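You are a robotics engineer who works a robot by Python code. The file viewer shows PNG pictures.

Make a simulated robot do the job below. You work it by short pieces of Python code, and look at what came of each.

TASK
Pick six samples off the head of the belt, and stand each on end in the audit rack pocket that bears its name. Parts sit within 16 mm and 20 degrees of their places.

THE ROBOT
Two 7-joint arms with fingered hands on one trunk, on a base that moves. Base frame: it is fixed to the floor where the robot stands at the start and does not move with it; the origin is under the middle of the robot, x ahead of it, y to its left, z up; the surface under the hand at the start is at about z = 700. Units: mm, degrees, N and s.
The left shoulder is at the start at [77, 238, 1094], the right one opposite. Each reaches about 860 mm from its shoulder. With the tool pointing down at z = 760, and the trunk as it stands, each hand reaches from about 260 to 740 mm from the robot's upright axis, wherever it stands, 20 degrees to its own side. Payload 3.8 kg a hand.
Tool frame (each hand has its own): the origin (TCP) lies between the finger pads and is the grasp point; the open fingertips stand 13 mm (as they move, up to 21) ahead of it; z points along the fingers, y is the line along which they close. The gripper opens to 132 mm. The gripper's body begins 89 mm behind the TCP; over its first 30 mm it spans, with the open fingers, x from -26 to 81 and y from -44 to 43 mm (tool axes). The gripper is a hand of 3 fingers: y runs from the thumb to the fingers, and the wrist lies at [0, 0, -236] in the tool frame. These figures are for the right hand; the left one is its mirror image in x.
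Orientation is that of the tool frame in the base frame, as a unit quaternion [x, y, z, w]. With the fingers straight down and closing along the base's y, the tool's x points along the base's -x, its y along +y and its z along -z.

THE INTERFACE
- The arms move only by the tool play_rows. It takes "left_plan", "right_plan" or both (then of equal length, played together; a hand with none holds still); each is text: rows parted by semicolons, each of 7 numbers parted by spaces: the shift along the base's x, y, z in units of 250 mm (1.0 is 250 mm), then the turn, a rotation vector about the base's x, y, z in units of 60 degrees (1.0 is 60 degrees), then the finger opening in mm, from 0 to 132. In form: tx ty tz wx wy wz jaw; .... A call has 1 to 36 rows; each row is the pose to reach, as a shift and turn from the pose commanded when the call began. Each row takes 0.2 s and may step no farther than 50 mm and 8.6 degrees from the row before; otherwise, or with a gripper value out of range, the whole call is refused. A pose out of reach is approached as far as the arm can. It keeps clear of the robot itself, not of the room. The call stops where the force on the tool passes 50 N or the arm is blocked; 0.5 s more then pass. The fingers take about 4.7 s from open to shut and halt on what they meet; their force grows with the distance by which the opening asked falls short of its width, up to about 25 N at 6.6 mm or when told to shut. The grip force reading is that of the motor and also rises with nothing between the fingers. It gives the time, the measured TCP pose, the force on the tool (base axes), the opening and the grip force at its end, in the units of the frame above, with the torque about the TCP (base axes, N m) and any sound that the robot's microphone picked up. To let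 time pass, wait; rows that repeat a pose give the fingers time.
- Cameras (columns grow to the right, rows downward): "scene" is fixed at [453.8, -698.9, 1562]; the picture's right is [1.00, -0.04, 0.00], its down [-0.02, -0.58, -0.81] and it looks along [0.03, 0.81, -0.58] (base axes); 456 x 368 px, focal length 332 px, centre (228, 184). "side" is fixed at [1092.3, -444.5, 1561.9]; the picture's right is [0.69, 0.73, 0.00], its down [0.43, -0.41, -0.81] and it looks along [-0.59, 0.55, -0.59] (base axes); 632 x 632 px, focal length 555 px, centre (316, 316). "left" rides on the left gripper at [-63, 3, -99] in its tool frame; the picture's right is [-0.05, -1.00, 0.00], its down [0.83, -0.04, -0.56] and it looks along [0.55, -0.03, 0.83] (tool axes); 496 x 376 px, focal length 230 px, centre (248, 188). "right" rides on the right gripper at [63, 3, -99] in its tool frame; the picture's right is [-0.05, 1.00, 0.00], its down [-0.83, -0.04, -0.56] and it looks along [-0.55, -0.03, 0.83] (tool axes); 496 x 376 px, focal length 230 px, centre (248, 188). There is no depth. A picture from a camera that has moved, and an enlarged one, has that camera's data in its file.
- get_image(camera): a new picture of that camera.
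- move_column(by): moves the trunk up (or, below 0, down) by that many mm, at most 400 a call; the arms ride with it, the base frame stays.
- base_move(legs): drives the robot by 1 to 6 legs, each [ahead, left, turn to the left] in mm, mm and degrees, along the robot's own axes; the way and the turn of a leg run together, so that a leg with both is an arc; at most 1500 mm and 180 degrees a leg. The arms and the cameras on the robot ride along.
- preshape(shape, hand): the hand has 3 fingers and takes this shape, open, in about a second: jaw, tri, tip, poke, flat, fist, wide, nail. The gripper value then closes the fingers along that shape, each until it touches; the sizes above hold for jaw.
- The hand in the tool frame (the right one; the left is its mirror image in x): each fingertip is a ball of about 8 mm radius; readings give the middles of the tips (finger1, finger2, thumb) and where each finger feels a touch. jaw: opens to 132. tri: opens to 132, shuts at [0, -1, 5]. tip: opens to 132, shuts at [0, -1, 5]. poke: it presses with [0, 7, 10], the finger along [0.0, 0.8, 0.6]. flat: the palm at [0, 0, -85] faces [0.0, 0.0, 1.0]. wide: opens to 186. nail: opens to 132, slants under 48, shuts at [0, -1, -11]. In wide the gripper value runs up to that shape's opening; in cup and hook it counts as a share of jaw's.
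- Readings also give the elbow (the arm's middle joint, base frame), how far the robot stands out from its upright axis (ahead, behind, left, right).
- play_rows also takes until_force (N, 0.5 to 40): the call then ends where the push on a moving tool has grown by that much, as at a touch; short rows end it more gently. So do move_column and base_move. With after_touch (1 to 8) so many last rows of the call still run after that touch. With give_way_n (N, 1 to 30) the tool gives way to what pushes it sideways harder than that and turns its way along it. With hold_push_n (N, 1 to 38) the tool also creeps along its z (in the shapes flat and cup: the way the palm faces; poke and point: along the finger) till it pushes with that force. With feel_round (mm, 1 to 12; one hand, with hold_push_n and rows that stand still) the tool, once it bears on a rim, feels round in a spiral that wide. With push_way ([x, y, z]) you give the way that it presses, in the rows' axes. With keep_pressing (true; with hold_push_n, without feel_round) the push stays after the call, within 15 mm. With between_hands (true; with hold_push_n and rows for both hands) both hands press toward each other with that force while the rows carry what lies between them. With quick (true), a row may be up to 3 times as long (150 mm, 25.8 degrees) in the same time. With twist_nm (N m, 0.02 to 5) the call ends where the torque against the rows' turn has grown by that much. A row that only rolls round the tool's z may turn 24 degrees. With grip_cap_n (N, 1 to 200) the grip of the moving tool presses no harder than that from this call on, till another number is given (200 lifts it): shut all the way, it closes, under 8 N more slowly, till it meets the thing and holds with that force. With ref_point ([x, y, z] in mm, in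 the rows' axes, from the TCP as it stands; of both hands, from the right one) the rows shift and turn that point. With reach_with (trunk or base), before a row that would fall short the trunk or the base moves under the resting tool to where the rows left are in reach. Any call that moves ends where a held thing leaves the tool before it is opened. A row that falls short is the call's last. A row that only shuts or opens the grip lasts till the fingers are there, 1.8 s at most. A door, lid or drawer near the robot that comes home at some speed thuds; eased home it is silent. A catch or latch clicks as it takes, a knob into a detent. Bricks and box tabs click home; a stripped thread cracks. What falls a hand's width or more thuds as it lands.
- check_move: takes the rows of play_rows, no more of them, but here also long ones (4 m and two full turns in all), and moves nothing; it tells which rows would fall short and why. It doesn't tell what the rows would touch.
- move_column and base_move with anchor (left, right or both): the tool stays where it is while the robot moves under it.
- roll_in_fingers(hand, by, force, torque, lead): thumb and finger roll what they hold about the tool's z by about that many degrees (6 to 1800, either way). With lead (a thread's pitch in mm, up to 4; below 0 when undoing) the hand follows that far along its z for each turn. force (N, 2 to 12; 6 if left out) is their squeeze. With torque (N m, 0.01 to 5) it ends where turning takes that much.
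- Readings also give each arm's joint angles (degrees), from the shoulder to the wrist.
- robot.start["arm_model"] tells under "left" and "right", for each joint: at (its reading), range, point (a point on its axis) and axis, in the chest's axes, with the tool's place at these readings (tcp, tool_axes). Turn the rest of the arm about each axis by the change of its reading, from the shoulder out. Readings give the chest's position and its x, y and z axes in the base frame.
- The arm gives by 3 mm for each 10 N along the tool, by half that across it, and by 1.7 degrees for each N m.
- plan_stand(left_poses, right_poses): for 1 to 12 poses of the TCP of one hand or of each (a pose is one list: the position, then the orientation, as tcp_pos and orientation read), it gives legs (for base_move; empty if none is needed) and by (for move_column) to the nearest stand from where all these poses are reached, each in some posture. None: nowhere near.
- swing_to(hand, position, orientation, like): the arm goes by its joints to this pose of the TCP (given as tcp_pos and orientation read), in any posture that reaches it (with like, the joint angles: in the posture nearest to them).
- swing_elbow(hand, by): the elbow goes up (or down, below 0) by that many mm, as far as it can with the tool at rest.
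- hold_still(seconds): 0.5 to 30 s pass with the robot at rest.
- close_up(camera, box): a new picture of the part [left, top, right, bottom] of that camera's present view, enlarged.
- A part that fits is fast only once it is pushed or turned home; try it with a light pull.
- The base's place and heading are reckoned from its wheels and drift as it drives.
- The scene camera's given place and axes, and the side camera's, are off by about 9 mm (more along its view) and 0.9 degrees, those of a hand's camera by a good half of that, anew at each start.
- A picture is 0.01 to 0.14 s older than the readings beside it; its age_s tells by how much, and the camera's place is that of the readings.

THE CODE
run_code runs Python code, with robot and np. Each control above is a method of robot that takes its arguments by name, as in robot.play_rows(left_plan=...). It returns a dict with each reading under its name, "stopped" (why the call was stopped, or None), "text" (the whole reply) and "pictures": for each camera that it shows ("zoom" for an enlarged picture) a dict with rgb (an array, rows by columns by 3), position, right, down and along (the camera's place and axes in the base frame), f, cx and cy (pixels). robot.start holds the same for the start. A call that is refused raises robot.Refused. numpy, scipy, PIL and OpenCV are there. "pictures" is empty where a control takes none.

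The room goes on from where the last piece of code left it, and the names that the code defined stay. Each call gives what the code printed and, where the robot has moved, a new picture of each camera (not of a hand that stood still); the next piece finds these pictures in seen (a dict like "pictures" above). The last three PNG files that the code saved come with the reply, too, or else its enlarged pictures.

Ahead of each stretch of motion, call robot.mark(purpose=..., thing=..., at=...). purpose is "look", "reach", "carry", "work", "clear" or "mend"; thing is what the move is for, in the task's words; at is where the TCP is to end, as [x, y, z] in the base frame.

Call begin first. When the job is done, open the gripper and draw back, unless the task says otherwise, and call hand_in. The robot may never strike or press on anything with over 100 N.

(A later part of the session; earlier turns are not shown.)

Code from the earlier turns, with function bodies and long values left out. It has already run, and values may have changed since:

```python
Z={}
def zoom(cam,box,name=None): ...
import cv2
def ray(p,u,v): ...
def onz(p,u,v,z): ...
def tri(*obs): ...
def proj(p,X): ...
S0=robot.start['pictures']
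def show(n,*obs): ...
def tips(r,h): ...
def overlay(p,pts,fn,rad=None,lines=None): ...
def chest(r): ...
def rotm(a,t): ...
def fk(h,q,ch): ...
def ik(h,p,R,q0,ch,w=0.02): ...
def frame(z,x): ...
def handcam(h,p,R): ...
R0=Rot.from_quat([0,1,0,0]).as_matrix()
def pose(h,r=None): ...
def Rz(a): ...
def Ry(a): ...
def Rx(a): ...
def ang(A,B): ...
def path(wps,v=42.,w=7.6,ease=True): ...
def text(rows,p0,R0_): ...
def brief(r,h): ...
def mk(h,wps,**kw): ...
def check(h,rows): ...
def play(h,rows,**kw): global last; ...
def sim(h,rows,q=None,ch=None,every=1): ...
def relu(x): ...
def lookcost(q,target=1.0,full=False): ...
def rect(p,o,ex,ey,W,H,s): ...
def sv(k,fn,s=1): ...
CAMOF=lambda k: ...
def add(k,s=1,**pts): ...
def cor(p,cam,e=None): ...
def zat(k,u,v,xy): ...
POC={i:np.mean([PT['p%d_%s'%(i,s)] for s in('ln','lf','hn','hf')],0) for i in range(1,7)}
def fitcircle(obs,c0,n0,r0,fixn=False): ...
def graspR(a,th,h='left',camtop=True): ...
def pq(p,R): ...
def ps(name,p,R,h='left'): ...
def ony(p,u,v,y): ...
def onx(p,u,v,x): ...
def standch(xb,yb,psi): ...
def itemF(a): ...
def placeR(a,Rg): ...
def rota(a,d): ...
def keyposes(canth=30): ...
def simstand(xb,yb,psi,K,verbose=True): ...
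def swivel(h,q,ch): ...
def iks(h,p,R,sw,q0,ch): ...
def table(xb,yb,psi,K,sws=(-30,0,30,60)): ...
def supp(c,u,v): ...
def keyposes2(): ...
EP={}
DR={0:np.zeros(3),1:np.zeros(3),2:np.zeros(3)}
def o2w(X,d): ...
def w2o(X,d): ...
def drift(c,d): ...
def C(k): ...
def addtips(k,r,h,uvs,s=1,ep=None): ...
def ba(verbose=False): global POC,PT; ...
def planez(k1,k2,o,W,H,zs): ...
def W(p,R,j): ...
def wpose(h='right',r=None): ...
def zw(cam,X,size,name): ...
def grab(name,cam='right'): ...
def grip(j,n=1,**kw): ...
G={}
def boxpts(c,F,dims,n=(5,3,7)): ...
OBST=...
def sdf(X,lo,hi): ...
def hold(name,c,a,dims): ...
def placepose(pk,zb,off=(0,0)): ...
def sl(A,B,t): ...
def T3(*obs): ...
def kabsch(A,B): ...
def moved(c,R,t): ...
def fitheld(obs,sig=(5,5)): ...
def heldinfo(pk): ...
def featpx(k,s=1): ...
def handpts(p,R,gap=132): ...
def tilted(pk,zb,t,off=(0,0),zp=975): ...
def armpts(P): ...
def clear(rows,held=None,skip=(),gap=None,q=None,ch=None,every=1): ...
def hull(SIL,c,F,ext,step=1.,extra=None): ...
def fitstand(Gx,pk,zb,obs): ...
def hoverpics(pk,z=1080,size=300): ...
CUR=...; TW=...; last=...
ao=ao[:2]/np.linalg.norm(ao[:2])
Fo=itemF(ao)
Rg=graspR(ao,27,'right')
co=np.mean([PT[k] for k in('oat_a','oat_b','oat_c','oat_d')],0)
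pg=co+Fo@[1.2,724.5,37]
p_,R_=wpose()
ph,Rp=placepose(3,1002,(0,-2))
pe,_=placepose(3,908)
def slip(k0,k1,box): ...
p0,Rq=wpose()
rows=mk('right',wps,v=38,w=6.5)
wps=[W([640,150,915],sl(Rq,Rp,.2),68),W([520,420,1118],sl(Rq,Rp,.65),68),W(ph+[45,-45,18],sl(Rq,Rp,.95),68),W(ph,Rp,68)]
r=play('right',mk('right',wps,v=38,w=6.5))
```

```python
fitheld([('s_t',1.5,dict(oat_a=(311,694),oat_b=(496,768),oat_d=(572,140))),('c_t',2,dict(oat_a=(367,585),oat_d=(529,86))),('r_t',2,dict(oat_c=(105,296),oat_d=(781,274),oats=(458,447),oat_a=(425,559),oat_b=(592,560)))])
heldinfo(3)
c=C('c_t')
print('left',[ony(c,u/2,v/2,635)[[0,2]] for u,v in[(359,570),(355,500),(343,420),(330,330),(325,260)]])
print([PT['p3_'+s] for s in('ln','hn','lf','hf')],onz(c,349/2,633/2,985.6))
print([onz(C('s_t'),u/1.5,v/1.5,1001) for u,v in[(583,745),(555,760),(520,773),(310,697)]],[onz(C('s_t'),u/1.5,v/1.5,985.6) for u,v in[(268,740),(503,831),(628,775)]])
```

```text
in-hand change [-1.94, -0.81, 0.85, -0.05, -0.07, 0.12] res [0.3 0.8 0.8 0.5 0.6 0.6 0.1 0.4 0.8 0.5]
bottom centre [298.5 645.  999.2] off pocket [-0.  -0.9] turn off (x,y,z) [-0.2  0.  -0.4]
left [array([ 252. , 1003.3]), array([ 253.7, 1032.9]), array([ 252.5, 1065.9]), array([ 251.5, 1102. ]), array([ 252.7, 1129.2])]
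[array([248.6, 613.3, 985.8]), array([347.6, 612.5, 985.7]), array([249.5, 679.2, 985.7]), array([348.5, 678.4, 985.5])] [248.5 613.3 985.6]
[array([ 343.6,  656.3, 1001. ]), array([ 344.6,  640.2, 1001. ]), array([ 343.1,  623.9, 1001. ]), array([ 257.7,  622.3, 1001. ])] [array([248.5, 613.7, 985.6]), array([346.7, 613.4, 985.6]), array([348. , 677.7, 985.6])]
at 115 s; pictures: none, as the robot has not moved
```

```python
p1,Re=placepose(3,990,(-.2,0));p2,_=placepose(3,906,(-.2,0))
r=play('right',mk('right',[W(p1,Re,68),W(p2,Re,68)],v=10),until_force=3);heldinfo(3)
zw('side',np.r_[POC[3][:2],1030],300,'s_t');sv('s_t','b.png',1.2)
# lemon can shape
can_top=fitcircle([('s_can',1.5,[(408,780),(500,848),(719,705),(620,624),(480,668),(640,808)]),('c_can',2,[(815,320),(762,624)]),('r_can',2,[(305,650),(430,712),(565,655),(350,693),(520,692)])],[620,-195,733],[1,-.3,0],27)
ac=np.array([.935,-.353]);ac/=np.linalg.norm(ac);Fc=itemF(ac);cc_=can_top[0]-Fc[:,2]*63;cc_[2]=0
SC={'s_can':(1.5,[(212,255),(222,215),(290,135),(360,98),(440,82),(530,93),(565,122),(582,165),(586,232),(630,285),(655,355),(670,430),(700,505),(722,600),(716,665),(719,705),(700,755),(640,808),(560,842),(500,848),(440,832),(408,790),(370,755),(352,690),(285,560),(253,430),(258,375)]),
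'c_can':(2,[(203,103),(260,122),(330,152),(400,152),(490,170),(560,208),(620,228),(680,258),(740,268),(803,318),(817,320),(821,350),(805,470),(765,625),(748,620),(670,635),(560,615),(440,600),(380,590),(280,550),(235,518),(110,488),(98,475),(78,420),(90,300),(120,190),(150,140)]),
'r_can':(2,[(300,103),(312,83),(360,55),(430,44),(520,54),(600,85),(655,130),(686,178),(670,225),(650,290),(646,390),(625,470),(622,510),(605,595),(585,628),(560,665),(520,692),(430,712),(350,693),(305,650),(300,595),(290,555),(318,450),(304,370),(303,245),(322,205)]),
'r_can2':(2,[(185,130),(135,180),(100,300),(79,420),(82,480),(122,526),(220,508),(330,483),(470,481),(530,472),(620,503),(700,530),(765,552),(845,552),(875,500),(900,380),(900,280),(880,200),(800,150),(500,130)])}
Hc=hull(SC,cc_,Fc,[(-50,50),(695,775),(-75,75)])
for a in range(-64,66,8):
    S=Hc[abs(Hc[:,2]-a)<.6]
    if len(S): print(a,'z',S[:,1].min(),S[:,1].max(),[(z,int(S[S[:,1]==z,0].min()),int(S[S[:,1]==z,0].max())) for z in(714,721,727,733,739,745,752) if (S[:,1]==z).any()])
```

```text
t 118.9 stopped: None | pos [ 296.5  644.4 1045. ] z [-0.014, 0.896, -0.444] x [0.025, 0.444, 0.896] | F [0.2, 0.3, 0.7] T [-0.02, 0.01, 0.0] gap 84.1 grip 18.1
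  q [103.2, 28.9, -50.1, 74.4, 40.5, -53.8, 129.0] elbow [429.4, 175.7, 1063.5] chest [23.7, -10.0, 1093.5] base [5.5, -42.4, 58.6]
   right_touch [[10.7, 44.1, 5.0], [-12.5, 45.0, 4.5], [-0.5, -46.1, 4.4]]
   right joints allow a turn about the tool's z of [100.0, -360.0]
bottom centre [295.  645.9 906.6] off pocket [-3.5  0.1] turn off (x,y,z) [-0.1 -0.   0.2]
circle [ 615.7 -200.   735. ] [0.939, -0.338, 0.056] 27.7 rms 0.43
-64 z 707.0 758.0 [(714, -19, 17), (721, -23, 25), (727, -27, 27), (733, -28, 30), (739, -26, 31), (745, -24, 25), (752, -18, 17)]
-56 z 695.0 765.0 [(714, -30, 29), (721, -33, 33), (727, -33, 34), (733, -34, 34), (739, -33, 34), (745, -30, 32), (752, -27, 28)]
-48 z 695.0 765.0 [(714, -30, 32), (721, -32, 33), (727, -33, 33), (733, -33, 33), (739, -31, 34), (745, -28, 32), (752, -25, 27)]
-40 z 695.0 764.0 [(714, -29, 31), (721, -32, 32), (727, -32, 32), (733, -32, 32), (739, -29, 32), (745, -26, 31), (752, -25, 27)]
-32 z 695.0 761.0 [(714, -29, 30), (721, -33, 31), (727, -33, 32), (733, -31, 33), (739, -30, 31), (745, -29, 30), (752, -22, 25)]
-24 z 695.0 760.0 [(714, -32, 29), (721, -35, 31), (727, -34, 32), (733, -33, 34), (739, -31, 33), (745, -29, 31), (752, -14, 28)]
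-16 z 695.0 760.0 [(714, -33, 30), (721, -35, 32), (727, -35, 33), (733, -33, 35), (739, -31, 35), (745, -28, 33), (752, -12, 30)]
-8 z 695.0 760.0 [(714, -33, 31), (721, -36, 33), (727, -35, 34), (733, -32, 35), (739, -30, 35), (745, -28, 34), (752, -9, 30)]
0 z 695.0 758.0 [(714, -33, 32), (721, -36, 33), (727, -34, 34), (733, -32, 34), (739, -30, 34), (745, -27, 34), (752, -4, 31)]
8 z 695.0 759.0 [(714, -32, 31), (721, -35, 32), (727, -34, 33), (733, -31, 34), (739, -28, 33), (745, -25, 33), (752, -2, 29)]
16 z 695.0 760.0 [(714, -30, 31), (721, -33, 32), (727, -32, 33), (733, -30, 34), (739, -27, 33), (745, -24, 32), (752, -10, 27)]
24 z 695.0 762.0 [(714, -29, 31), (721, -32, 32), (727, -31, 33), (733, -28, 34), (739, -27, 33), (745, -25, 31), (752, -18, 27)]
32 z 695.0 763.0 [(714, -28, 31), (721, -31, 32), (727, -31, 33), (733, -29, 34), (739, -28, 33), (745, -26, 30), (752, -24, 25)]
40 z 695.0 765.0 [(714, -27, 31), (721, -31, 32), (727, -31, 33), (733, -30, 33), (739, -29, 33), (745, -27, 29), (752, -25, 25)]
48 z 695.0 766.0 [(714, -26, 29), (721, -29, 30), (727, -31, 31), (733, -31, 32), (739, -30, 32), (745, -27, 30), (752, -23, 25)]
56 z 695.0 765.0 [(714, -21, 27), (721, -25, 28), (727, -27, 28), (733, -29, 28), (739, -28, 29), (745, -25, 25), (752, -22, 21)]
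64 z 707.0 758.0 [(714, -16, 18), (721, -22, 23), (727, -24, 24), (733, -26, 24), (739, -27, 23), (745, -24, 18), (752, -19, 11)]
at 119 s; pictures: scene, right, side, b.png
```

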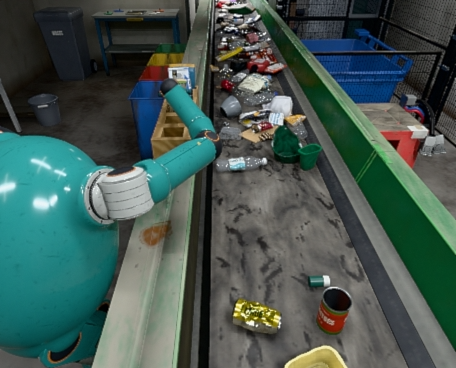

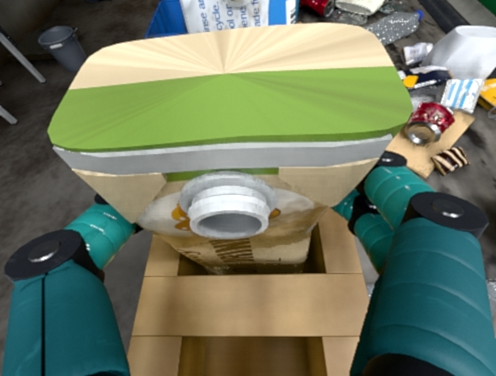

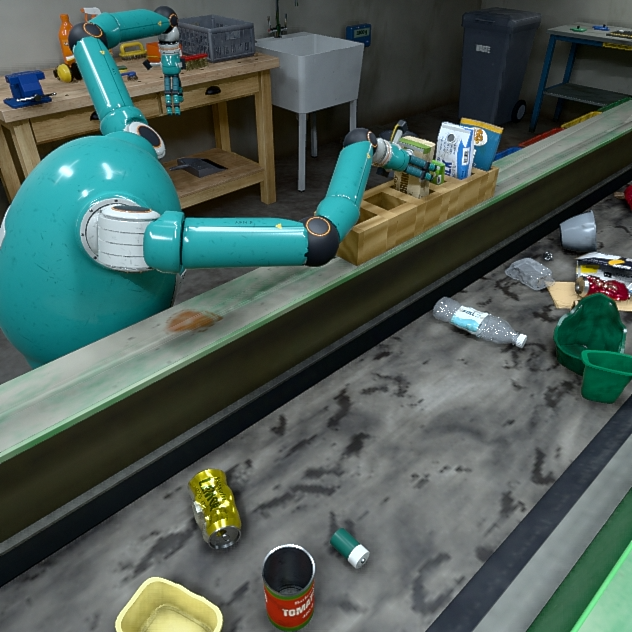

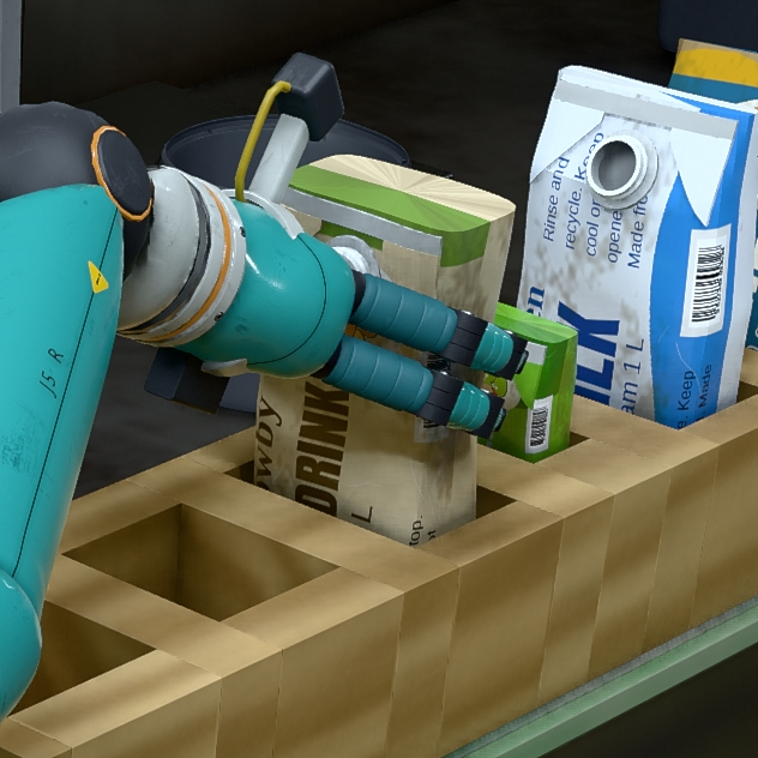

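```python
GO=dict(G);OBST['oatS']=([248,605,900],[348,682,1110])
print('tub',[onz(cor(S0['side'],'side'),u,v,760) for u,v in[(150,577),(221,610),(116,625)]])
p0,Rq=wpose()
Rg=graspR(ac,24,'right');pg=cc_+Fc@[1,732.5,29];print(pg)
back=W(p0+[0,-62,36],Rq,114)
wps=[W(p0+[45,-135,42],sl(Rq,Rg,.12),114),W([500,180,985],sl(Rq,Rg,.55),100),W(pg+[-12,22,120],sl(Rq,Rg,.97),90),W(pg+[0,0,58],Rg,90)]
rows=path([pose('right')+(114,),back]+wps,v=46,w=8);check('right',rows+[W(pg,Rg,90)]);clear(rows+[W(pg,Rg,90)])
```

```text
tub [array([ 605.3, -326.2,  760. ]), array([ 717.7, -278.1,  760. ]), array([ 633.7, -395.9,  760. ])]
[ 584.3 -187.1  732.5]
25 rows: every row is in reach
right fingertips at the last pose, as now bent (base frame): [[574.0, -239.0, 722.0], [553.0, -232.0, 732.0], [599.0, -140.0, 727.0]]
0 [ 298.  628. 1058.] [103.  31. -49.  80.  41. -57. 131.] e0 elbz 1066  hand 6 oatS; arm 114 rack;
1 [ 298.  590. 1080.] [102.  36. -48.  90.  42. -63. 134.] e0 elbz 1071  hand 8 oatS; arm 134 ledge;
2 [ 311.  553. 1085.] [101.  40. -45.  98.  44. -71. 141.] e0 elbz 1073  hand 35 oatS; arm 137 ledge;
3 [ 338.  518. 1087.] [100.  45. -42. 103.  48. -77. 146.] e0 elbz 1076  hand 63 oatS; arm 140 ledge;
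4 [ 360.  480. 1085.] [ 98.  49. -38. 108.  53. -82. 151.] e0 elbz 1077  hand 75 rack; arm 141 ledge;
5 [ 381.  442. 1079.] [ 95.  54. -35. 113.  57. -87. 156.] e0 elbz 1075  hand 78 rack; arm 140 ledge;
6 [ 402.  405. 1070.] [ 92.  59. -31. 117.  62. -89. 161.] e0 elbz 1073  hand 83 rack; arm 139 ledge;
7 [ 421.  367. 1057.] [ 87.  64. -26. 121.  67. -91. 165.] e0 elbz 1070  hand 82 rack; arm 137 ledge;
8 [ 440.  330. 1043.] [ 81.  69. -21. 124.  72. -92. 169.] e0 elbz 1067  hand 72 rack; arm 136 ledge;
9 [ 458.  292. 1029.] [ 73.  73. -14. 126.  77. -92. 171.] e0 elbz 1061  hand 78 rack; arm 132 ledge;
10 [ 474.  254. 1013.] [  63.   68.    0.  128.   78. -102.  171.] e0 elbz 1018  hand 101 rack; arm 109 ledge;
11 [488. 216. 998.] [  56.   62.   12.  129.   78. -112.  171.] e0 elbz 976  hand 130 ledge; arm 85 ledge;
12 [501. 176. 984.] [  47.   63.   21.  129.   82. -114.  171.] e5 elbz 963  hand 129 ledge; arm 76 ledge;
13 [512. 135. 971.] [  37.   64.   30.  129.   87. -114.  171.] e9 elbz 959  hand 131 ledge; arm 72 ledge;
14 [521.  94. 960.] [  0.  84.  47. 128. 100. -89. 171.] e0 elbz 1068  hand 133 ledge; arm 131 ledge;
15 [528.  52. 949.] [ -4.  78.  53. 128. 101. -95. 170.] e0 elbz 1041  hand 134 ledge; arm 115 ledge;
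16 [536.  10. 938.] [  -9.   72.   58.  126.  102. -101.  168.] e0 elbz 1022  hand 136 ledge; arm 100 ledge;
17 [543. -32. 926.] [ -13.   67.   62.  124.  103. -106.  166.] e0 elbz 1009  hand 134 can; arm 86 ledge;
18 [550. -73. 911.] [ -16.   63.   64.  121.  102. -109.  164.] e0 elbz 1001  hand 116 can; arm 72 ledge;
19 [ 558. -112.  894.] [ -20.   60.   65.  116.  101. -112.  161.] e0 elbz 998  hand 101 can; arm 61 ledge;
20 [ 566. -148.  870.] [ -22.   59.   63.  110.   99. -113.  159.] e0 elbz 997  hand 81 can; arm 55 ledge;
21 [ 576. -173.  838.] [ -22.   58.   59.  104.   96. -113.  156.] e0 elbz 993  hand 52 can; arm 50 ledge;
22 [ 581. -183.  807.] [ -21.   57.   55.  100.   93. -111.  153.] e0 elbz 985  hand 23 can; arm 42 ledge;
23 [ 584. -187.  790.] [ -21.   56.   52.   98.   92. -109.  151.] e0 elbz 980  hand 10 can; arm 37 ledge;
24 [ 584. -187.  732.] [ -18.   54.   45.   94.   86. -104.  147.] e0 elbz 957  hand -25 can; arm 14 ledge;
at 119 s; pictures: scene, side
```

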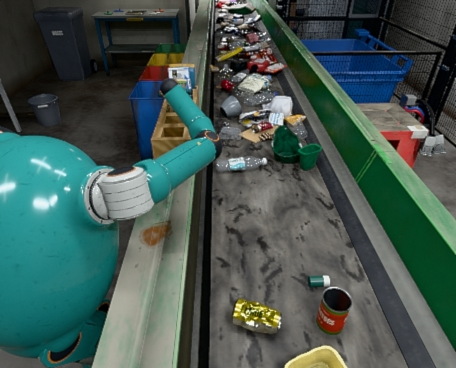

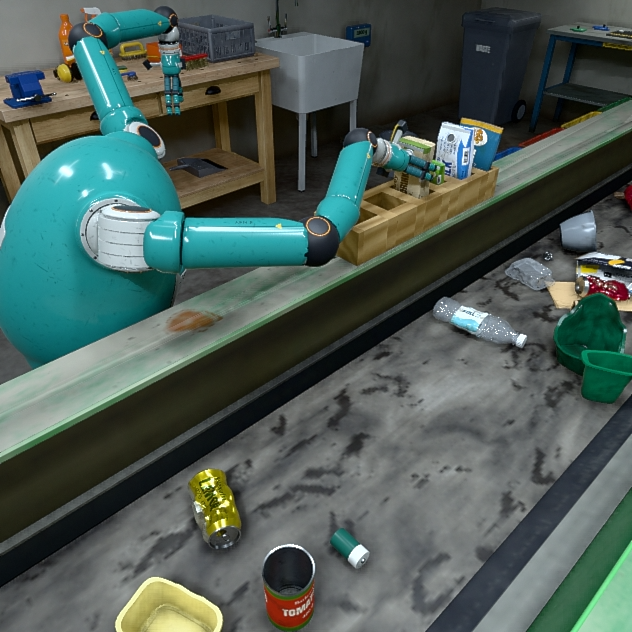

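```python
pw,Rw,_=W(pg,Rg,0);q=np.array([-18,54,45,94,86,-104,147.])
for sw in(-10,10,30,45,60,75,90):
    q,e=iks('right',pw,Rw,sw,q,chest(last));print(sw,np.round(q),round(e),np.round(fk('right',q,chest(last))[2][3]))
def yp(yaw,pitch): return Rz(yaw)@Ry(-pitch)@Rz(180)@R0   # camera toward yaw; pitch 0 = down, 90 = level toward yaw
wps=[W(p0+[55,-130,42],yp(88,55),114),W([520,300,1020],yp(72,26),104),W([615,40,930],yp(32,-4),94),W(pg+[8,25,112],yp(-13,-22),90),W(pg+[0,0,58],Rg,90)]
rows=path([pose('right')+(114,),back]+wps,v=46,w=8);check('right',rows+[W(pg,Rg,90)]);clear(rows+[W(pg,Rg,90)])
```

```text
-10 [-21.  57.  42.  94.  90. -99. 147.] 0 [ 414. -373.  980.]
10 [-33.  68.  36.  94. 103. -84. 146.] 0 [ 435. -378. 1049.]
30 [-47.  80.  33.  93. 118. -70. 140.] 0 [ 461. -358. 1114.]
45 [-60.  89.  34.  92. 130. -60. 133.] 0 [ 481. -328. 1155.]
60 [-82.  97.  45.  91. 146. -52. 123.] 0 [ 501. -288. 1186.]
75 [-140.  102.   90.   89.  163.  -47.  108.] 0 [ 520. -237. 1206.]
90 [ 163.   97.  135.   91. -178.  -46.   92.] 0 [ 538. -184. 1214.]
26 rows: every row is in reach
right fingertips at the last pose, as now bent (base frame): [[574.0, -239.0, 722.0], [553.0, -232.0, 732.0], [599.0, -140.0, 727.0]]
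0 [ 298.  627. 1059.] [103.  31. -49.  80.  41. -57. 131.] e0 elbz 1066  hand 6 oatS; arm 115 rack;
1 [ 298.  587. 1080.] [102.  36. -47.  91.  42. -64. 134.] e0 elbz 1071  hand 9 oatS; arm 135 ledge;
2 [ 319.  549. 1085.] [102.  42. -46.  97.  48. -70. 134.] e0 elbz 1082  hand 42 oatS; arm 144 ledge;
3 [ 352.  517. 1087.] [102.  48. -44. 101.  54. -74. 132.] e0 elbz 1091  hand 73 oatS; arm 149 ledge;
4 [ 381.  482. 1084.] [101.  53. -42. 104.  60. -79. 132.] e0 elbz 1098  hand 87 rack; arm 152 ledge;
5 [ 410.  448. 1076.] [ 99.  58. -40. 106.  65. -83. 132.] e0 elbz 1102  hand 79 rack; arm 152 ledge;
6 [ 439.  415. 1065.] [ 97.  63. -38. 108.  70. -86. 131.] e0 elbz 1105  hand 68 rack; arm 151 ledge;
7 [ 467.  381. 1051.] [ 95.  68. -37. 109.  74. -88. 130.] e0 elbz 1107  hand 62 rack; arm 150 ledge;
8 [ 492.  346. 1037.] [ 92.  73. -36. 110.  78. -90. 130.] e0 elbz 1109  hand 69 rack; arm 150 ledge;
9 [ 515.  309. 1023.] [ 89.  78. -35. 111.  83. -92. 129.] e0 elbz 1114  hand 92 rack; arm 149 ledge;
10 [ 535.  270. 1010.] [ 85.  83. -33. 111.  87. -93. 131.] e0 elbz 1120  hand 124 rack; arm 147 ledge;
11 [555. 231. 997.] [ 81.  90. -32. 112.  92. -92. 133.] e0 elbz 1131  hand 143 ledge; arm 146 ledge;
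12 [573. 191. 984.] [ 76.  96. -32. 111.  97. -90. 133.] e0 elbz 1146  hand 154 ledge; arm 145 ledge;
13 [590. 151. 970.] [ 71. 103. -34. 111. 102. -87. 133.] e0 elbz 1166  hand 167 ledge; arm 144 ledge;
14 [604. 110. 956.] [ 68. 110. -37. 110. 107. -84. 132.] e0 elbz 1188  hand 178 ledge; arm 143 ledge;
15 [613.  69. 941.] [ 65. 115. -42. 109. 112. -82. 131.] e0 elbz 1206  hand 187 ledge; arm 142 ledge;
16 [615.  31. 927.] [ 63. 120. -47. 108. 116. -79. 131.] e0 elbz 1223  hand 175 can; arm 142 ledge;
17 [614.  -6. 914.] [ 62. 125. -55. 109. 122. -74. 130.] e0 elbz 1242  hand 146 can; arm 142 ledge;
18 [611. -43. 903.] [ 62. 130. -62. 109. 127. -71. 128.] e0 elbz 1255  hand 122 can; arm 142 ledge;
19 [606. -79. 892.] [ 61. 133. -70. 108. 132. -68. 126.] e0 elbz 1264  hand 107 can; arm 141 ledge;
20 [ 602. -112.  879.] [ 61. 134. -77. 107. 137. -66. 124.] e0 elbz 1267  hand 93 can; arm 141 ledge;
21 [ 596. -141.  862.] [ 60. 135. -84. 105. 141. -65. 122.] e0 elbz 1266  hand 77 can; arm 141 ledge;
22 [ 591. -167.  838.] [ 60. 133. -91. 102. 146. -62. 121.] e0 elbz 1258  hand 54 can; arm 141 ledge;
23 [ 587. -181.  808.] [ 60. 130. -98. 101. 150. -58. 118.] e0 elbz 1246  hand 23 can; arm 141 ledge;
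24 [ 584. -187.  790.] [  60.  128. -101.  100.  153.  -56.  117.] e0 elbz 1237  hand 10 can; arm 141 ledge;
25 [ 584. -187.  732.] [  59.  119. -106.   96.  157.  -49.  112.] e0 elbz 1201  hand -25 can; arm 110 tin;
at 119 s; pictures: scene, side
```

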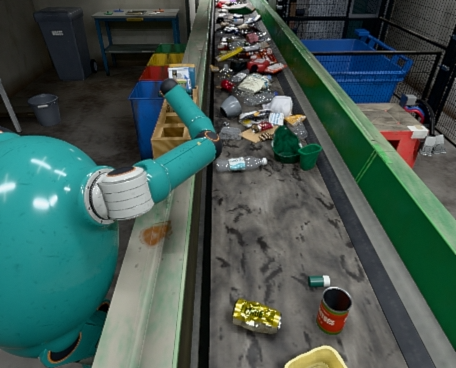

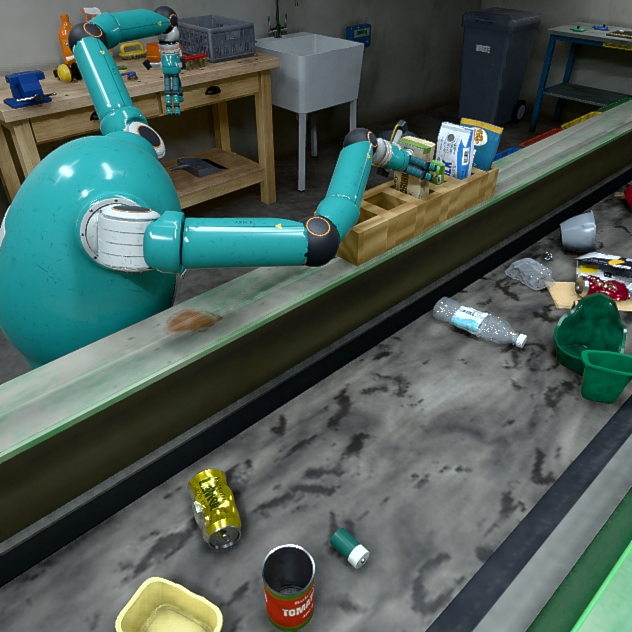

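```python
robot.mark(purpose='clear',thing='oat drink carton',at=[float(x) for x in back[0]])
r=grip(114)
if r['right_finger_gap']>108 and not any(r.get('right_touch') or []):
    r=play('right',mk('right',[back],v=30))
    robot.mark(purpose='reach',thing='lemon can',at=[float(x) for x in w2o(pg,DR[CUR])])
    r=play('right',mk('right',wps,v=46,w=8));print(wpose()[0],pg)
    c=grab('r26');sv('r26','a.png',2);print({k:np.round(2*proj(c,PT[k])).tolist() for k in PT if k.startswith('can')})
    c=zw('side',pg+[0,0,35],240,'s_t');overlay(c,TW('right'),'b.png',8)
    zw('side',np.r_[POC[4][:2],1030]+[0,10,0],340,'s_p3');sv('s_p3','c.png',1.5)
```

```text
t 120.3 stopped: None | pos [ 297.   644.3 1044.9] z [-0.014, 0.896, -0.444] x [0.025, 0.444, 0.896] | F [0.5, 0.0, 0.7] T [-0.01, 0.01, 0.01] gap 113.0 grip 0.0
  q [103.2, 29.0, -50.1, 74.3, 40.5, -53.9, 129.0] elbow [429.4, 175.7, 1063.5] chest [23.7, -10.1, 1093.5] base [5.5, -42.4, 58.6]
   left_mean force [-0.18, -0.18, 0.05]
   right_mean force [0.15, 0.28, 0.12]
   right joints allow a turn about the tool's z of [100.0, -360.0]
t 121.4 stopped: None | pos [ 297.3  580.7 1079.8] z [-0.014, 0.896, -0.444] x [0.025, 0.444, 0.896] | F [-0.8, 0.4, -0.1] T [0.01, -0.02, -0.02] gap 113.2 grip 0.0
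  q [101.7, 37.3, -47.6, 92.5, 41.5, -63.8, 135.1] elbow [466.9, 148.0, 1073.4] chest [23.7, -10.1, 1093.5] base [5.5, -42.4, 58.6]
   right joints allow a turn about the tool's z of [100.0, -360.0]
t 126.7 stopped: None | pos [ 580.2 -189.2  789.3] z [-0.38, 0.141, -0.914] x [0.855, -0.324, -0.405] | F [-0.2, -0.1, 0.3] T [0.03, -0.03, 0.0] gap 90.3 grip 0.0
  q [54.5, 127.6, -97.2, 99.8, 155.1, -54.4, 115.1] elbow [490.9, -255.8, 1240.8] chest [23.6, -10.1, 1093.9] base [5.5, -42.4, 58.6]
   right joints allow a turn about the tool's z of [60.0, -310.0]
[ 583.9 -187.4  789.3] [ 584.3 -187.1  732.5]
{'can_B': [549.0, 268.0], 'can_L': [539.0, 397.0], 'can_z': [441.0, 317.0]}
at 127 s; pictures: scene, right, side, a.png, b.png, c.png
```

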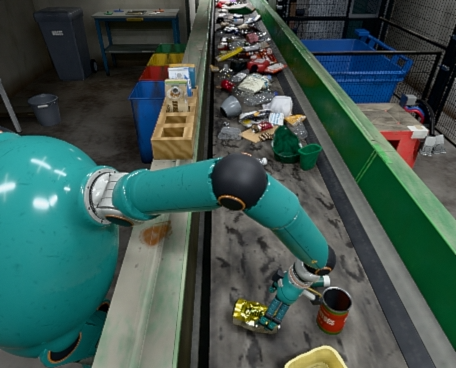

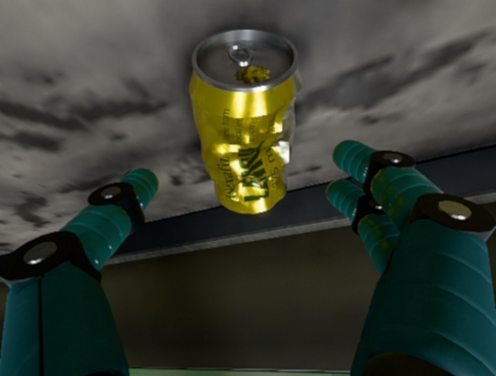

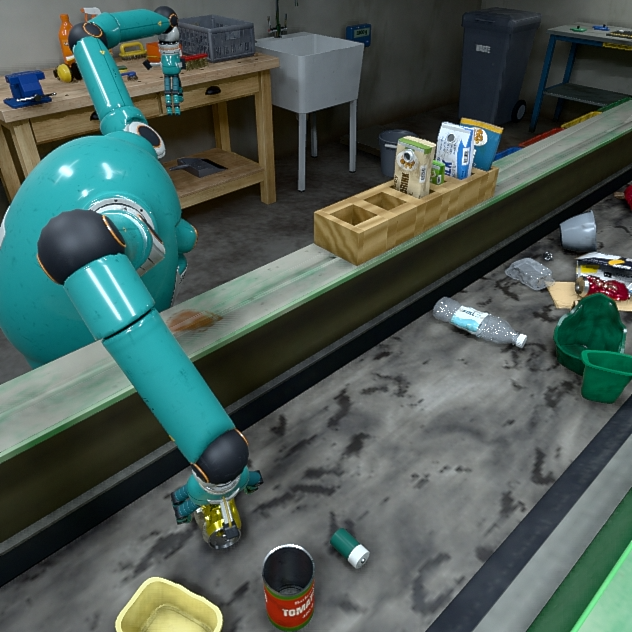

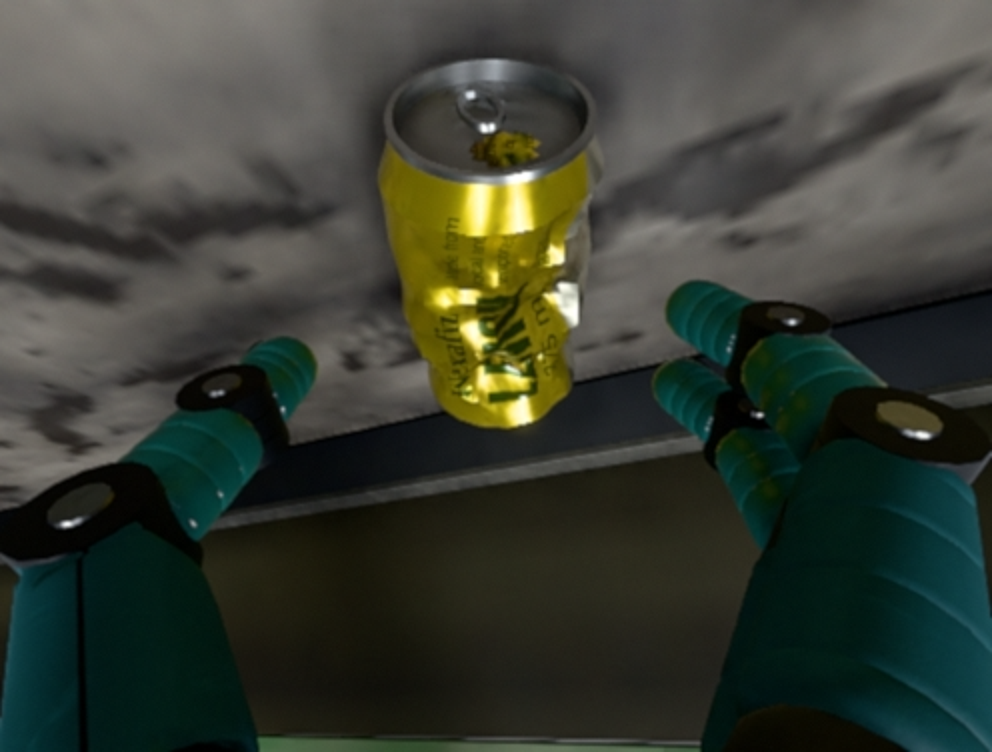

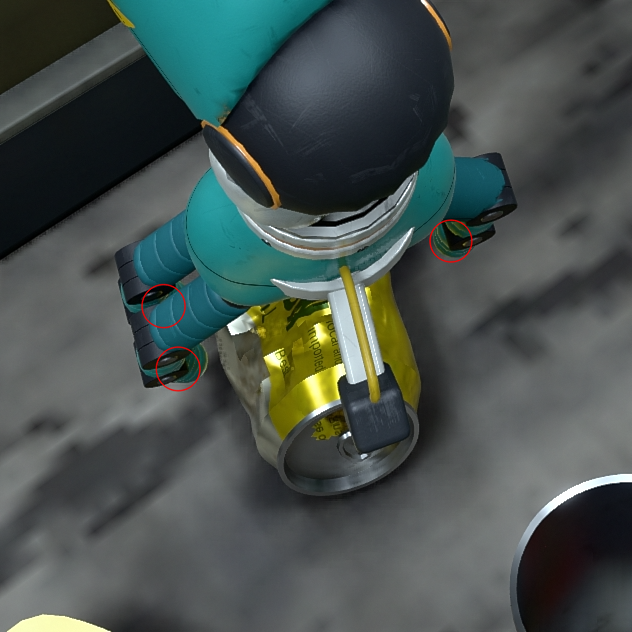

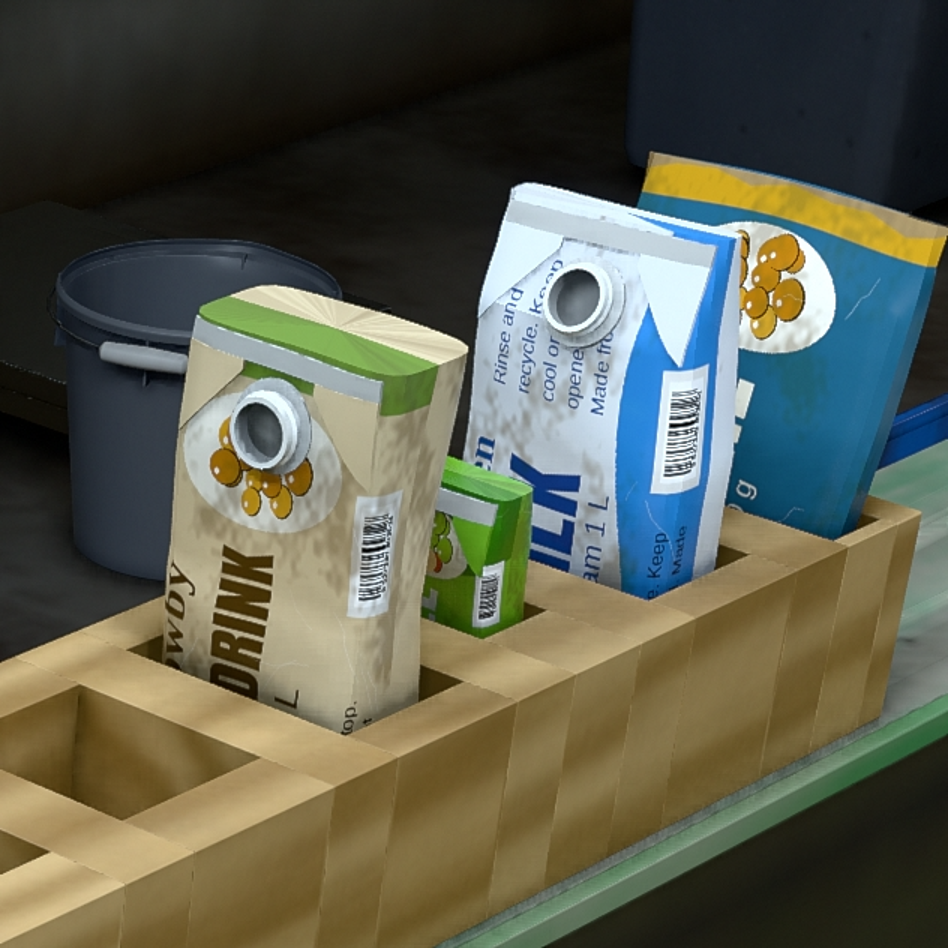

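```python
ct=fitcircle([('r26',2,[(383,120),(490,59),(597,115),(490,184),(415,77),(568,76)]),('s_can',1.5,[(408,780),(500,848),(719,705),(620,624),(480,668),(640,808)])],can_top[0],[1,-.3,0],27.5);print(ct[0]-can_top[0])
r=play('right',mk('right',[W(pg+[0,0,25],Rg,88),W(pg,Rg,84)],v=16))
hold('can',cc_+Fc@[0,733,0],ac,[72,66,128]);p_,R_=wpose();G['feat']={k:R_.T@(PT[k]-p_) for k in PT if k.startswith('can')};G['feat']['top']=R_.T@(can_top[0]-p_)
grab('r27')
if r['stopped'] is None and np.linalg.norm(r['right_ft_force'])<3:
    r=grip(44,grip_cap_n=16);print(r['right_fingertips'])
grab('r28');sv('r27','a.png',2);sv('r28','b.png',2);featpx('r28',2)
zw('scene',pg+[-10,0,20],260,'c_t');sv('c_t','c.png',2);featpx('c_t',2)
```

```text
circle [ 616.1 -200.6  735.1] [0.923, -0.38, 0.065] 27.1 rms 0.38
[ 0.4 -0.6  0.2]
t 128.2 stopped: None | pos [ 582.9 -188.2  734.2] z [-0.38, 0.141, -0.914] x [0.855, -0.324, -0.405] | F [0.3, -0.5, 0.6] T [-0.05, -0.01, 0.01] gap 82.6 grip 0.1
  q [53.7, 119.0, -101.2, 95.4, 158.4, -48.9, 111.4] elbow [514.4, -246.0, 1204.9] chest [23.6, -10.1, 1093.9] base [5.5, -42.4, 58.6]
   right joints allow a turn about the tool's z of [60.0, -300.0]
t 129.3 stopped: None | pos [ 583.  -188.1  734. ] z [-0.38, 0.141, -0.914] x [0.855, -0.324, -0.405] | F [-1.5, -0.5, 0.7] T [-0.05, 0.03, -0.01] gap 60.1 grip 15.6
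  q [53.7, 119.0, -101.2, 95.4, 158.4, -48.8, 111.4] elbow [514.4, -246.0, 1204.9] chest [23.6, -10.1, 1093.8] base [5.5, -42.4, 58.6]
   left_mean force [-0.02, 0.15, -0.23]
   right_mean force [-0.03, -0.38, 0.15]
   right_touch [[11.0, 31.8, 5.3], [-11.4, 33.6, 7.0], [-0.2, -31.5, 2.1]]
   right joints allow a turn about the tool's z of [60.0, -300.0]
[[12.1, 37.2, 4.9], [-12.1, 38.8, 5.0], [-0.3, -38.9, 4.0]]
r28 {'can_B': (566, 434), 'can_L': (548, 533), 'can_z': (433, 483), 'top': (492, 289)}
c_t {'can_B': (460, 426), 'can_L': (235, 339), 'can_z': (446, 293), 'top': (609, 442)}
at 129 s; pictures: scene, right, side, a.png, b.png, c.png
```

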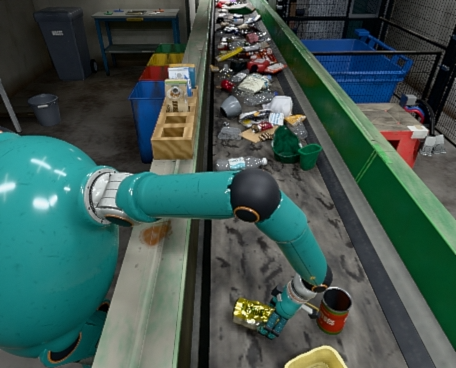

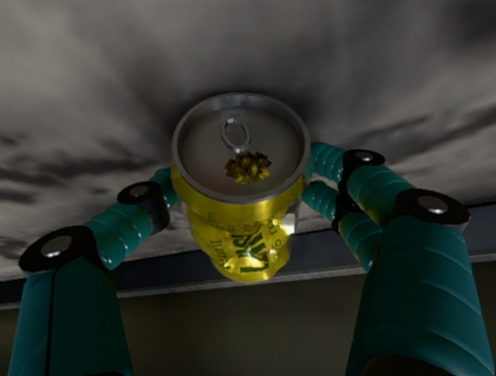

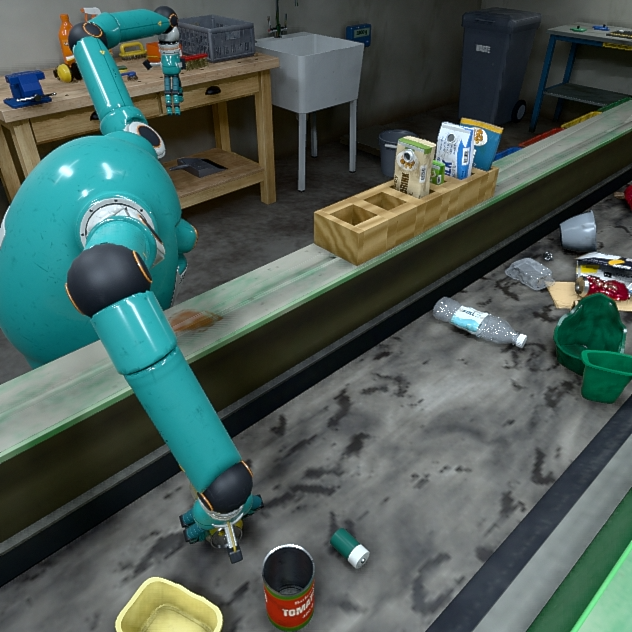

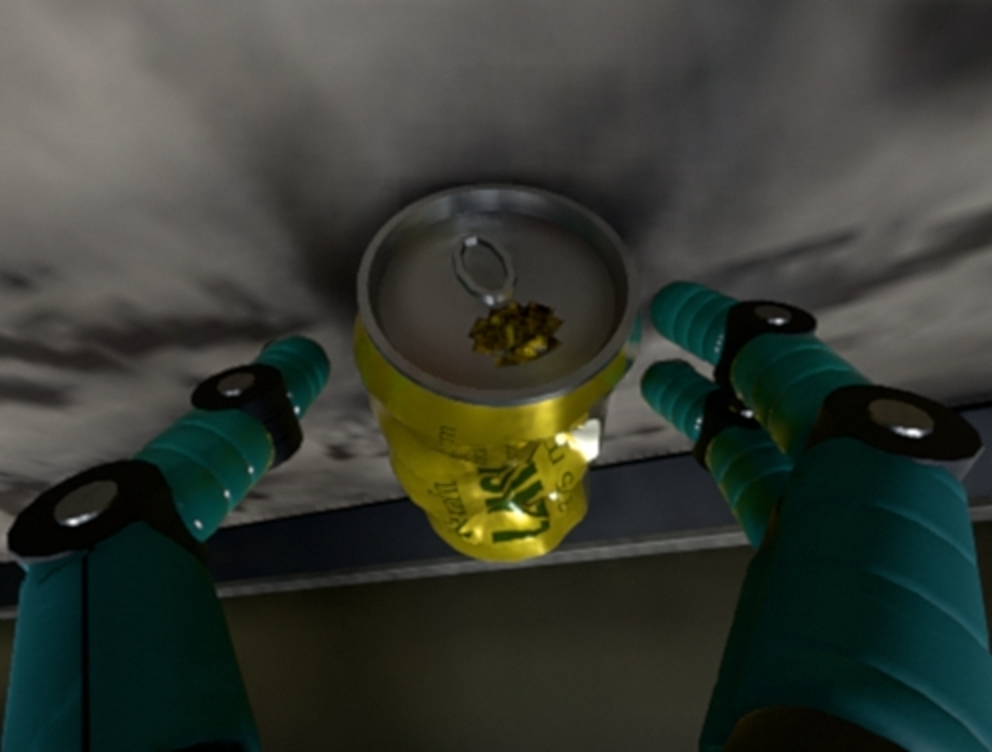

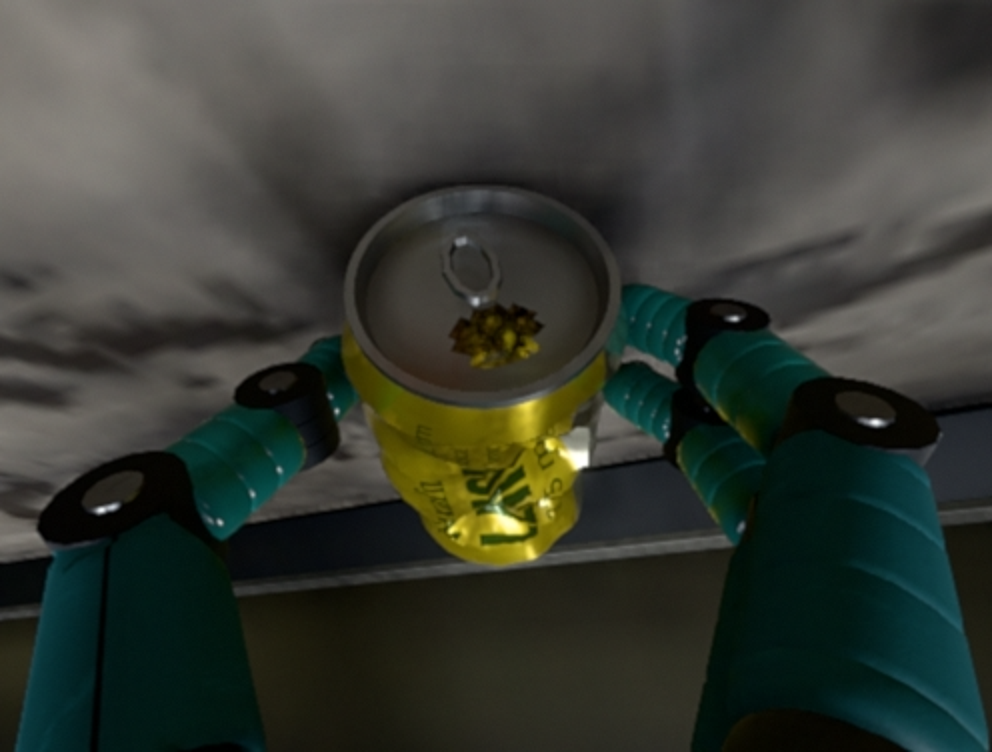

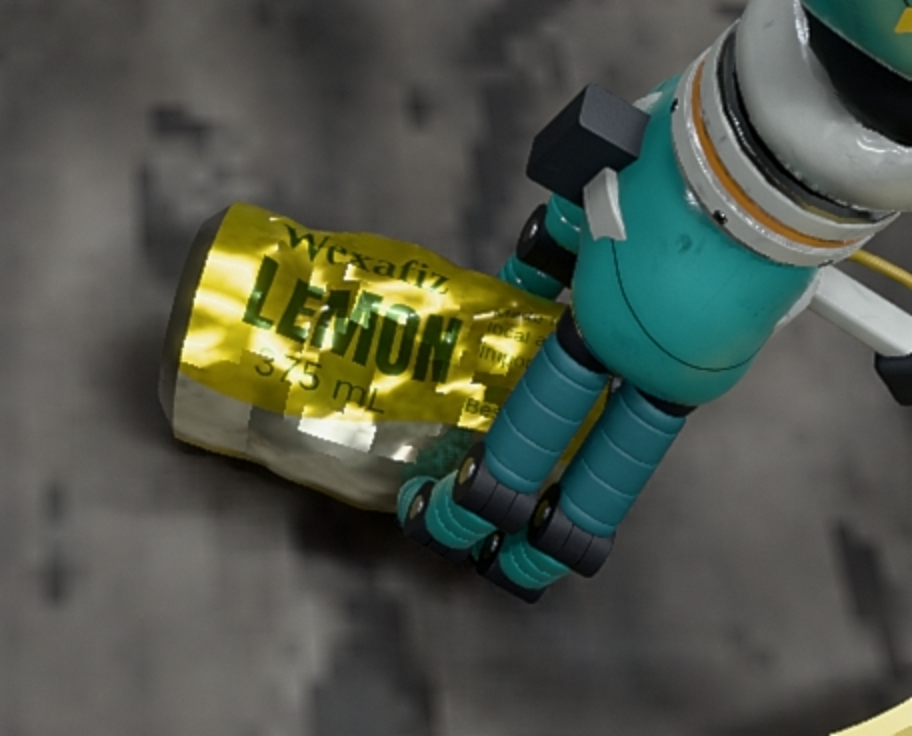

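```python
fitheld([('c_t',2,dict(can_L=(241,322),can_B=(465,412),can_z=(449,281))),('r28',2,dict(top=(479,293),can_L=(535,538)))])
del OBST['can']
ph,Rp=placepose(2,1002,(0,-3));pe,_=placepose(2,922)
robot.mark(purpose='carry',thing='lemon can',at=[float(x) for x in w2o(pe,DR[CUR])])
p0,Rq=wpose()
r=play('right',mk('right',[W(p0+[0,2,48],Rq,44)],v=14))
grab('r29');print('slip px',slip('r28','r29',(205,110,285,190)),slip('r28','r29',(225,225,280,272)))
p0,Rq=wpose()
wps=[W(p0+[12,35,75],yp(-8,-20),44),W([615,30,940],yp(32,-2),44),W([520,290,1060],yp(70,32),44),W(ph+[50,-50,16],yp(87,60),44),W(ph,Rp,44)]
rows=mk('right',wps,v=38,w=6.5);check('right',rows);clear(rows,G['pts'],gap=64);print(ph,np.round(Rp,2).tolist())
```

```text
in-hand change [-0.05, -2.8, -1.32, -2.02, 0.11, 1.59] res [0.2 0.4 0.5 0.1 0.3]
t 130.7 stopped: None | pos [ 581.8 -187.3  781.6] z [-0.38, 0.141, -0.914] x [0.855, -0.324, -0.405] | F [0.8, -0.2, -0.1] T [-0.01, -0.02, 0.0] gap 59.4 grip 16.4
  q [56.7, 126.1, -99.2, 99.0, 154.3, -53.9, 115.7] elbow [494.1, -256.8, 1233.8] chest [22.8, -10.4, 1095.2] base [5.5, -42.4, 58.6]
   right_touch [[11.1, 31.9, 5.6], [-11.2, 33.3, 7.0], [-0.4, -33.0, 3.3]]
   right joints allow a turn about the tool's z of [60.0, -310.0]
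slip px (-1, -1, 0.82) (0, 0, 0.97)
28 rows: every row is in reach
right fingertips at the last pose, as now bent (base frame): [[332.0, 551.0, 1106.0], [335.0, 542.0, 1085.0], [256.0, 543.0, 1095.0]]
0 [ 588. -180.  799.] [ 57. 128. -96. 100. 151. -56. 117.] e0 elbz 1243  hand 47 tub; arm 142 ledge; obj 47 skirt;
1 [ 594. -166.  833.] [ 56. 132. -89. 102. 147. -60. 119.] e0 elbz 1260  hand 76 tub; arm 142 ledge; obj 61 skirt;
2 [ 598. -147.  860.] [ 57. 134. -82. 104. 143. -64. 121.] e0 elbz 1270  hand 107 tin; arm 142 ledge; obj 80 skirt;
3 [ 602. -126.  877.] [ 57. 135. -77. 106. 139. -65. 122.] e0 elbz 1275  hand 116 tin; arm 142 ledge; obj 92 tin;
4 [ 605. -102.  890.] [ 57. 135. -72. 108. 136. -66. 123.] e0 elbz 1276  hand 116 tin; arm 143 ledge; obj 93 tin;
5 [609. -75. 901.] [ 58. 134. -66. 109. 132. -67. 124.] e0 elbz 1274  hand 122 tin; arm 143 ledge; obj 103 tin;
6 [612. -47. 911.] [ 58. 132. -60. 110. 128. -69. 126.] e0 elbz 1269  hand 135 tin; arm 143 ledge; obj 117 skirt;
7 [614. -18. 921.] [ 58. 129. -54. 110. 124. -71. 127.] e0 elbz 1261  hand 155 tin; arm 143 ledge; obj 124 ledge;
8 [615.  11. 932.] [ 59. 126. -48. 110. 120. -74. 129.] e0 elbz 1249  hand 180 tin; arm 143 ledge; obj 127 ledge;
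9 [615.  40. 945.] [ 60. 122. -43. 110. 116. -77. 129.] e0 elbz 1236  hand 198 ledge; arm 143 ledge; obj 130 ledge;
10 [611.  71. 960.] [ 62. 119. -39. 111. 113. -78. 130.] e0 elbz 1226  hand 196 ledge; arm 143 ledge; obj 132 ledge;
11 [603. 104. 976.] [ 65. 115. -35. 112. 109. -80. 131.] e0 elbz 1212  hand 192 ledge; arm 144 ledge; obj 131 ledge;
12 [592. 136. 992.] [ 68. 110. -31. 113. 105. -83. 133.] e0 elbz 1194  hand 188 ledge; arm 145 ledge; obj 130 ledge;
13 [ 580.  167. 1008.] [ 72. 104. -29. 114. 100. -86. 134.] e0 elbz 1175  hand 185 ledge; arm 146 ledge; obj 128 ledge;
14 [ 566.  199. 1023.] [ 77.  98. -29. 114.  96. -89. 134.] e0 elbz 1160  hand 182 ledge; arm 147 ledge; obj 124 ledge;
15 [ 551.  230. 1037.] [ 82.  93. -30. 115.  92. -90. 134.] e0 elbz 1148  hand 179 ledge; arm 148 ledge; obj 121 ledge;
16 [ 535.  261. 1050.] [ 86.  88. -31. 115.  88. -91. 133.] e0 elbz 1140  hand 156 rack; arm 150 ledge; obj 116 ledge;
17 [ 519.  292. 1061.] [ 89.  83. -32. 115.  84. -90. 132.] e0 elbz 1134  hand 135 rack; arm 151 ledge; obj 111 ledge;
18 [ 500.  323. 1071.] [ 92.  79. -33. 114.  80. -89. 133.] e0 elbz 1129  hand 117 rack; arm 151 ledge; obj 100 rack;
19 [ 478.  351. 1081.] [ 94.  74. -34. 114.  76. -87. 134.] e0 elbz 1124  hand 105 rack; arm 152 ledge; obj 68 rack;
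20 [ 455.  379. 1090.] [ 96.  70. -36. 114.  72. -86. 135.] e0 elbz 1121  hand 102 rack; arm 153 ledge; obj 43 rack;
21 [ 430.  405. 1099.] [ 98.  66. -37. 113.  68. -84. 136.] e0 elbz 1117  hand 103 rack; arm 153 ledge; obj 23 rack;
22 [ 404.  431. 1105.] [ 99.  62. -39. 112.  63. -82. 137.] e0 elbz 1113  hand 108 rack; arm 154 ledge; obj 20 rack;
23 [ 378.  458. 1110.] [101.  57. -41. 111.  58. -79. 138.] e0 elbz 1108  hand 111 rack; arm 154 ledge; obj 25 rack;
24 [ 352.  484. 1112.] [101.  53. -43. 110.  53. -76. 138.] e0 elbz 1101  hand 105 oatS; arm 154 ledge; obj 28 rack;
25 [ 327.  511. 1109.] [101.  48. -45. 107.  47. -72. 138.] e0 elbz 1092  hand 79 oatS; arm 150 ledge; obj 26 rack;
26 [ 308.  530. 1101.] [101.  45. -46. 105.  43. -68. 138.] e0 elbz 1082  hand 56 oatS; arm 144 ledge; obj 19 rack;
27 [ 297.  540. 1096.] [100.  43. -47. 104.  41. -66. 138.] e0 elbz 1076  hand 46 oatS; arm 141 ledge; obj 15 rack;
[ 297.4  539.8 1096.5] [[-0.02, 1.0, -0.02], [0.41, 0.03, 0.91], [0.91, 0.01, -0.41]]
at 131 s; pictures: scene, right, side
```

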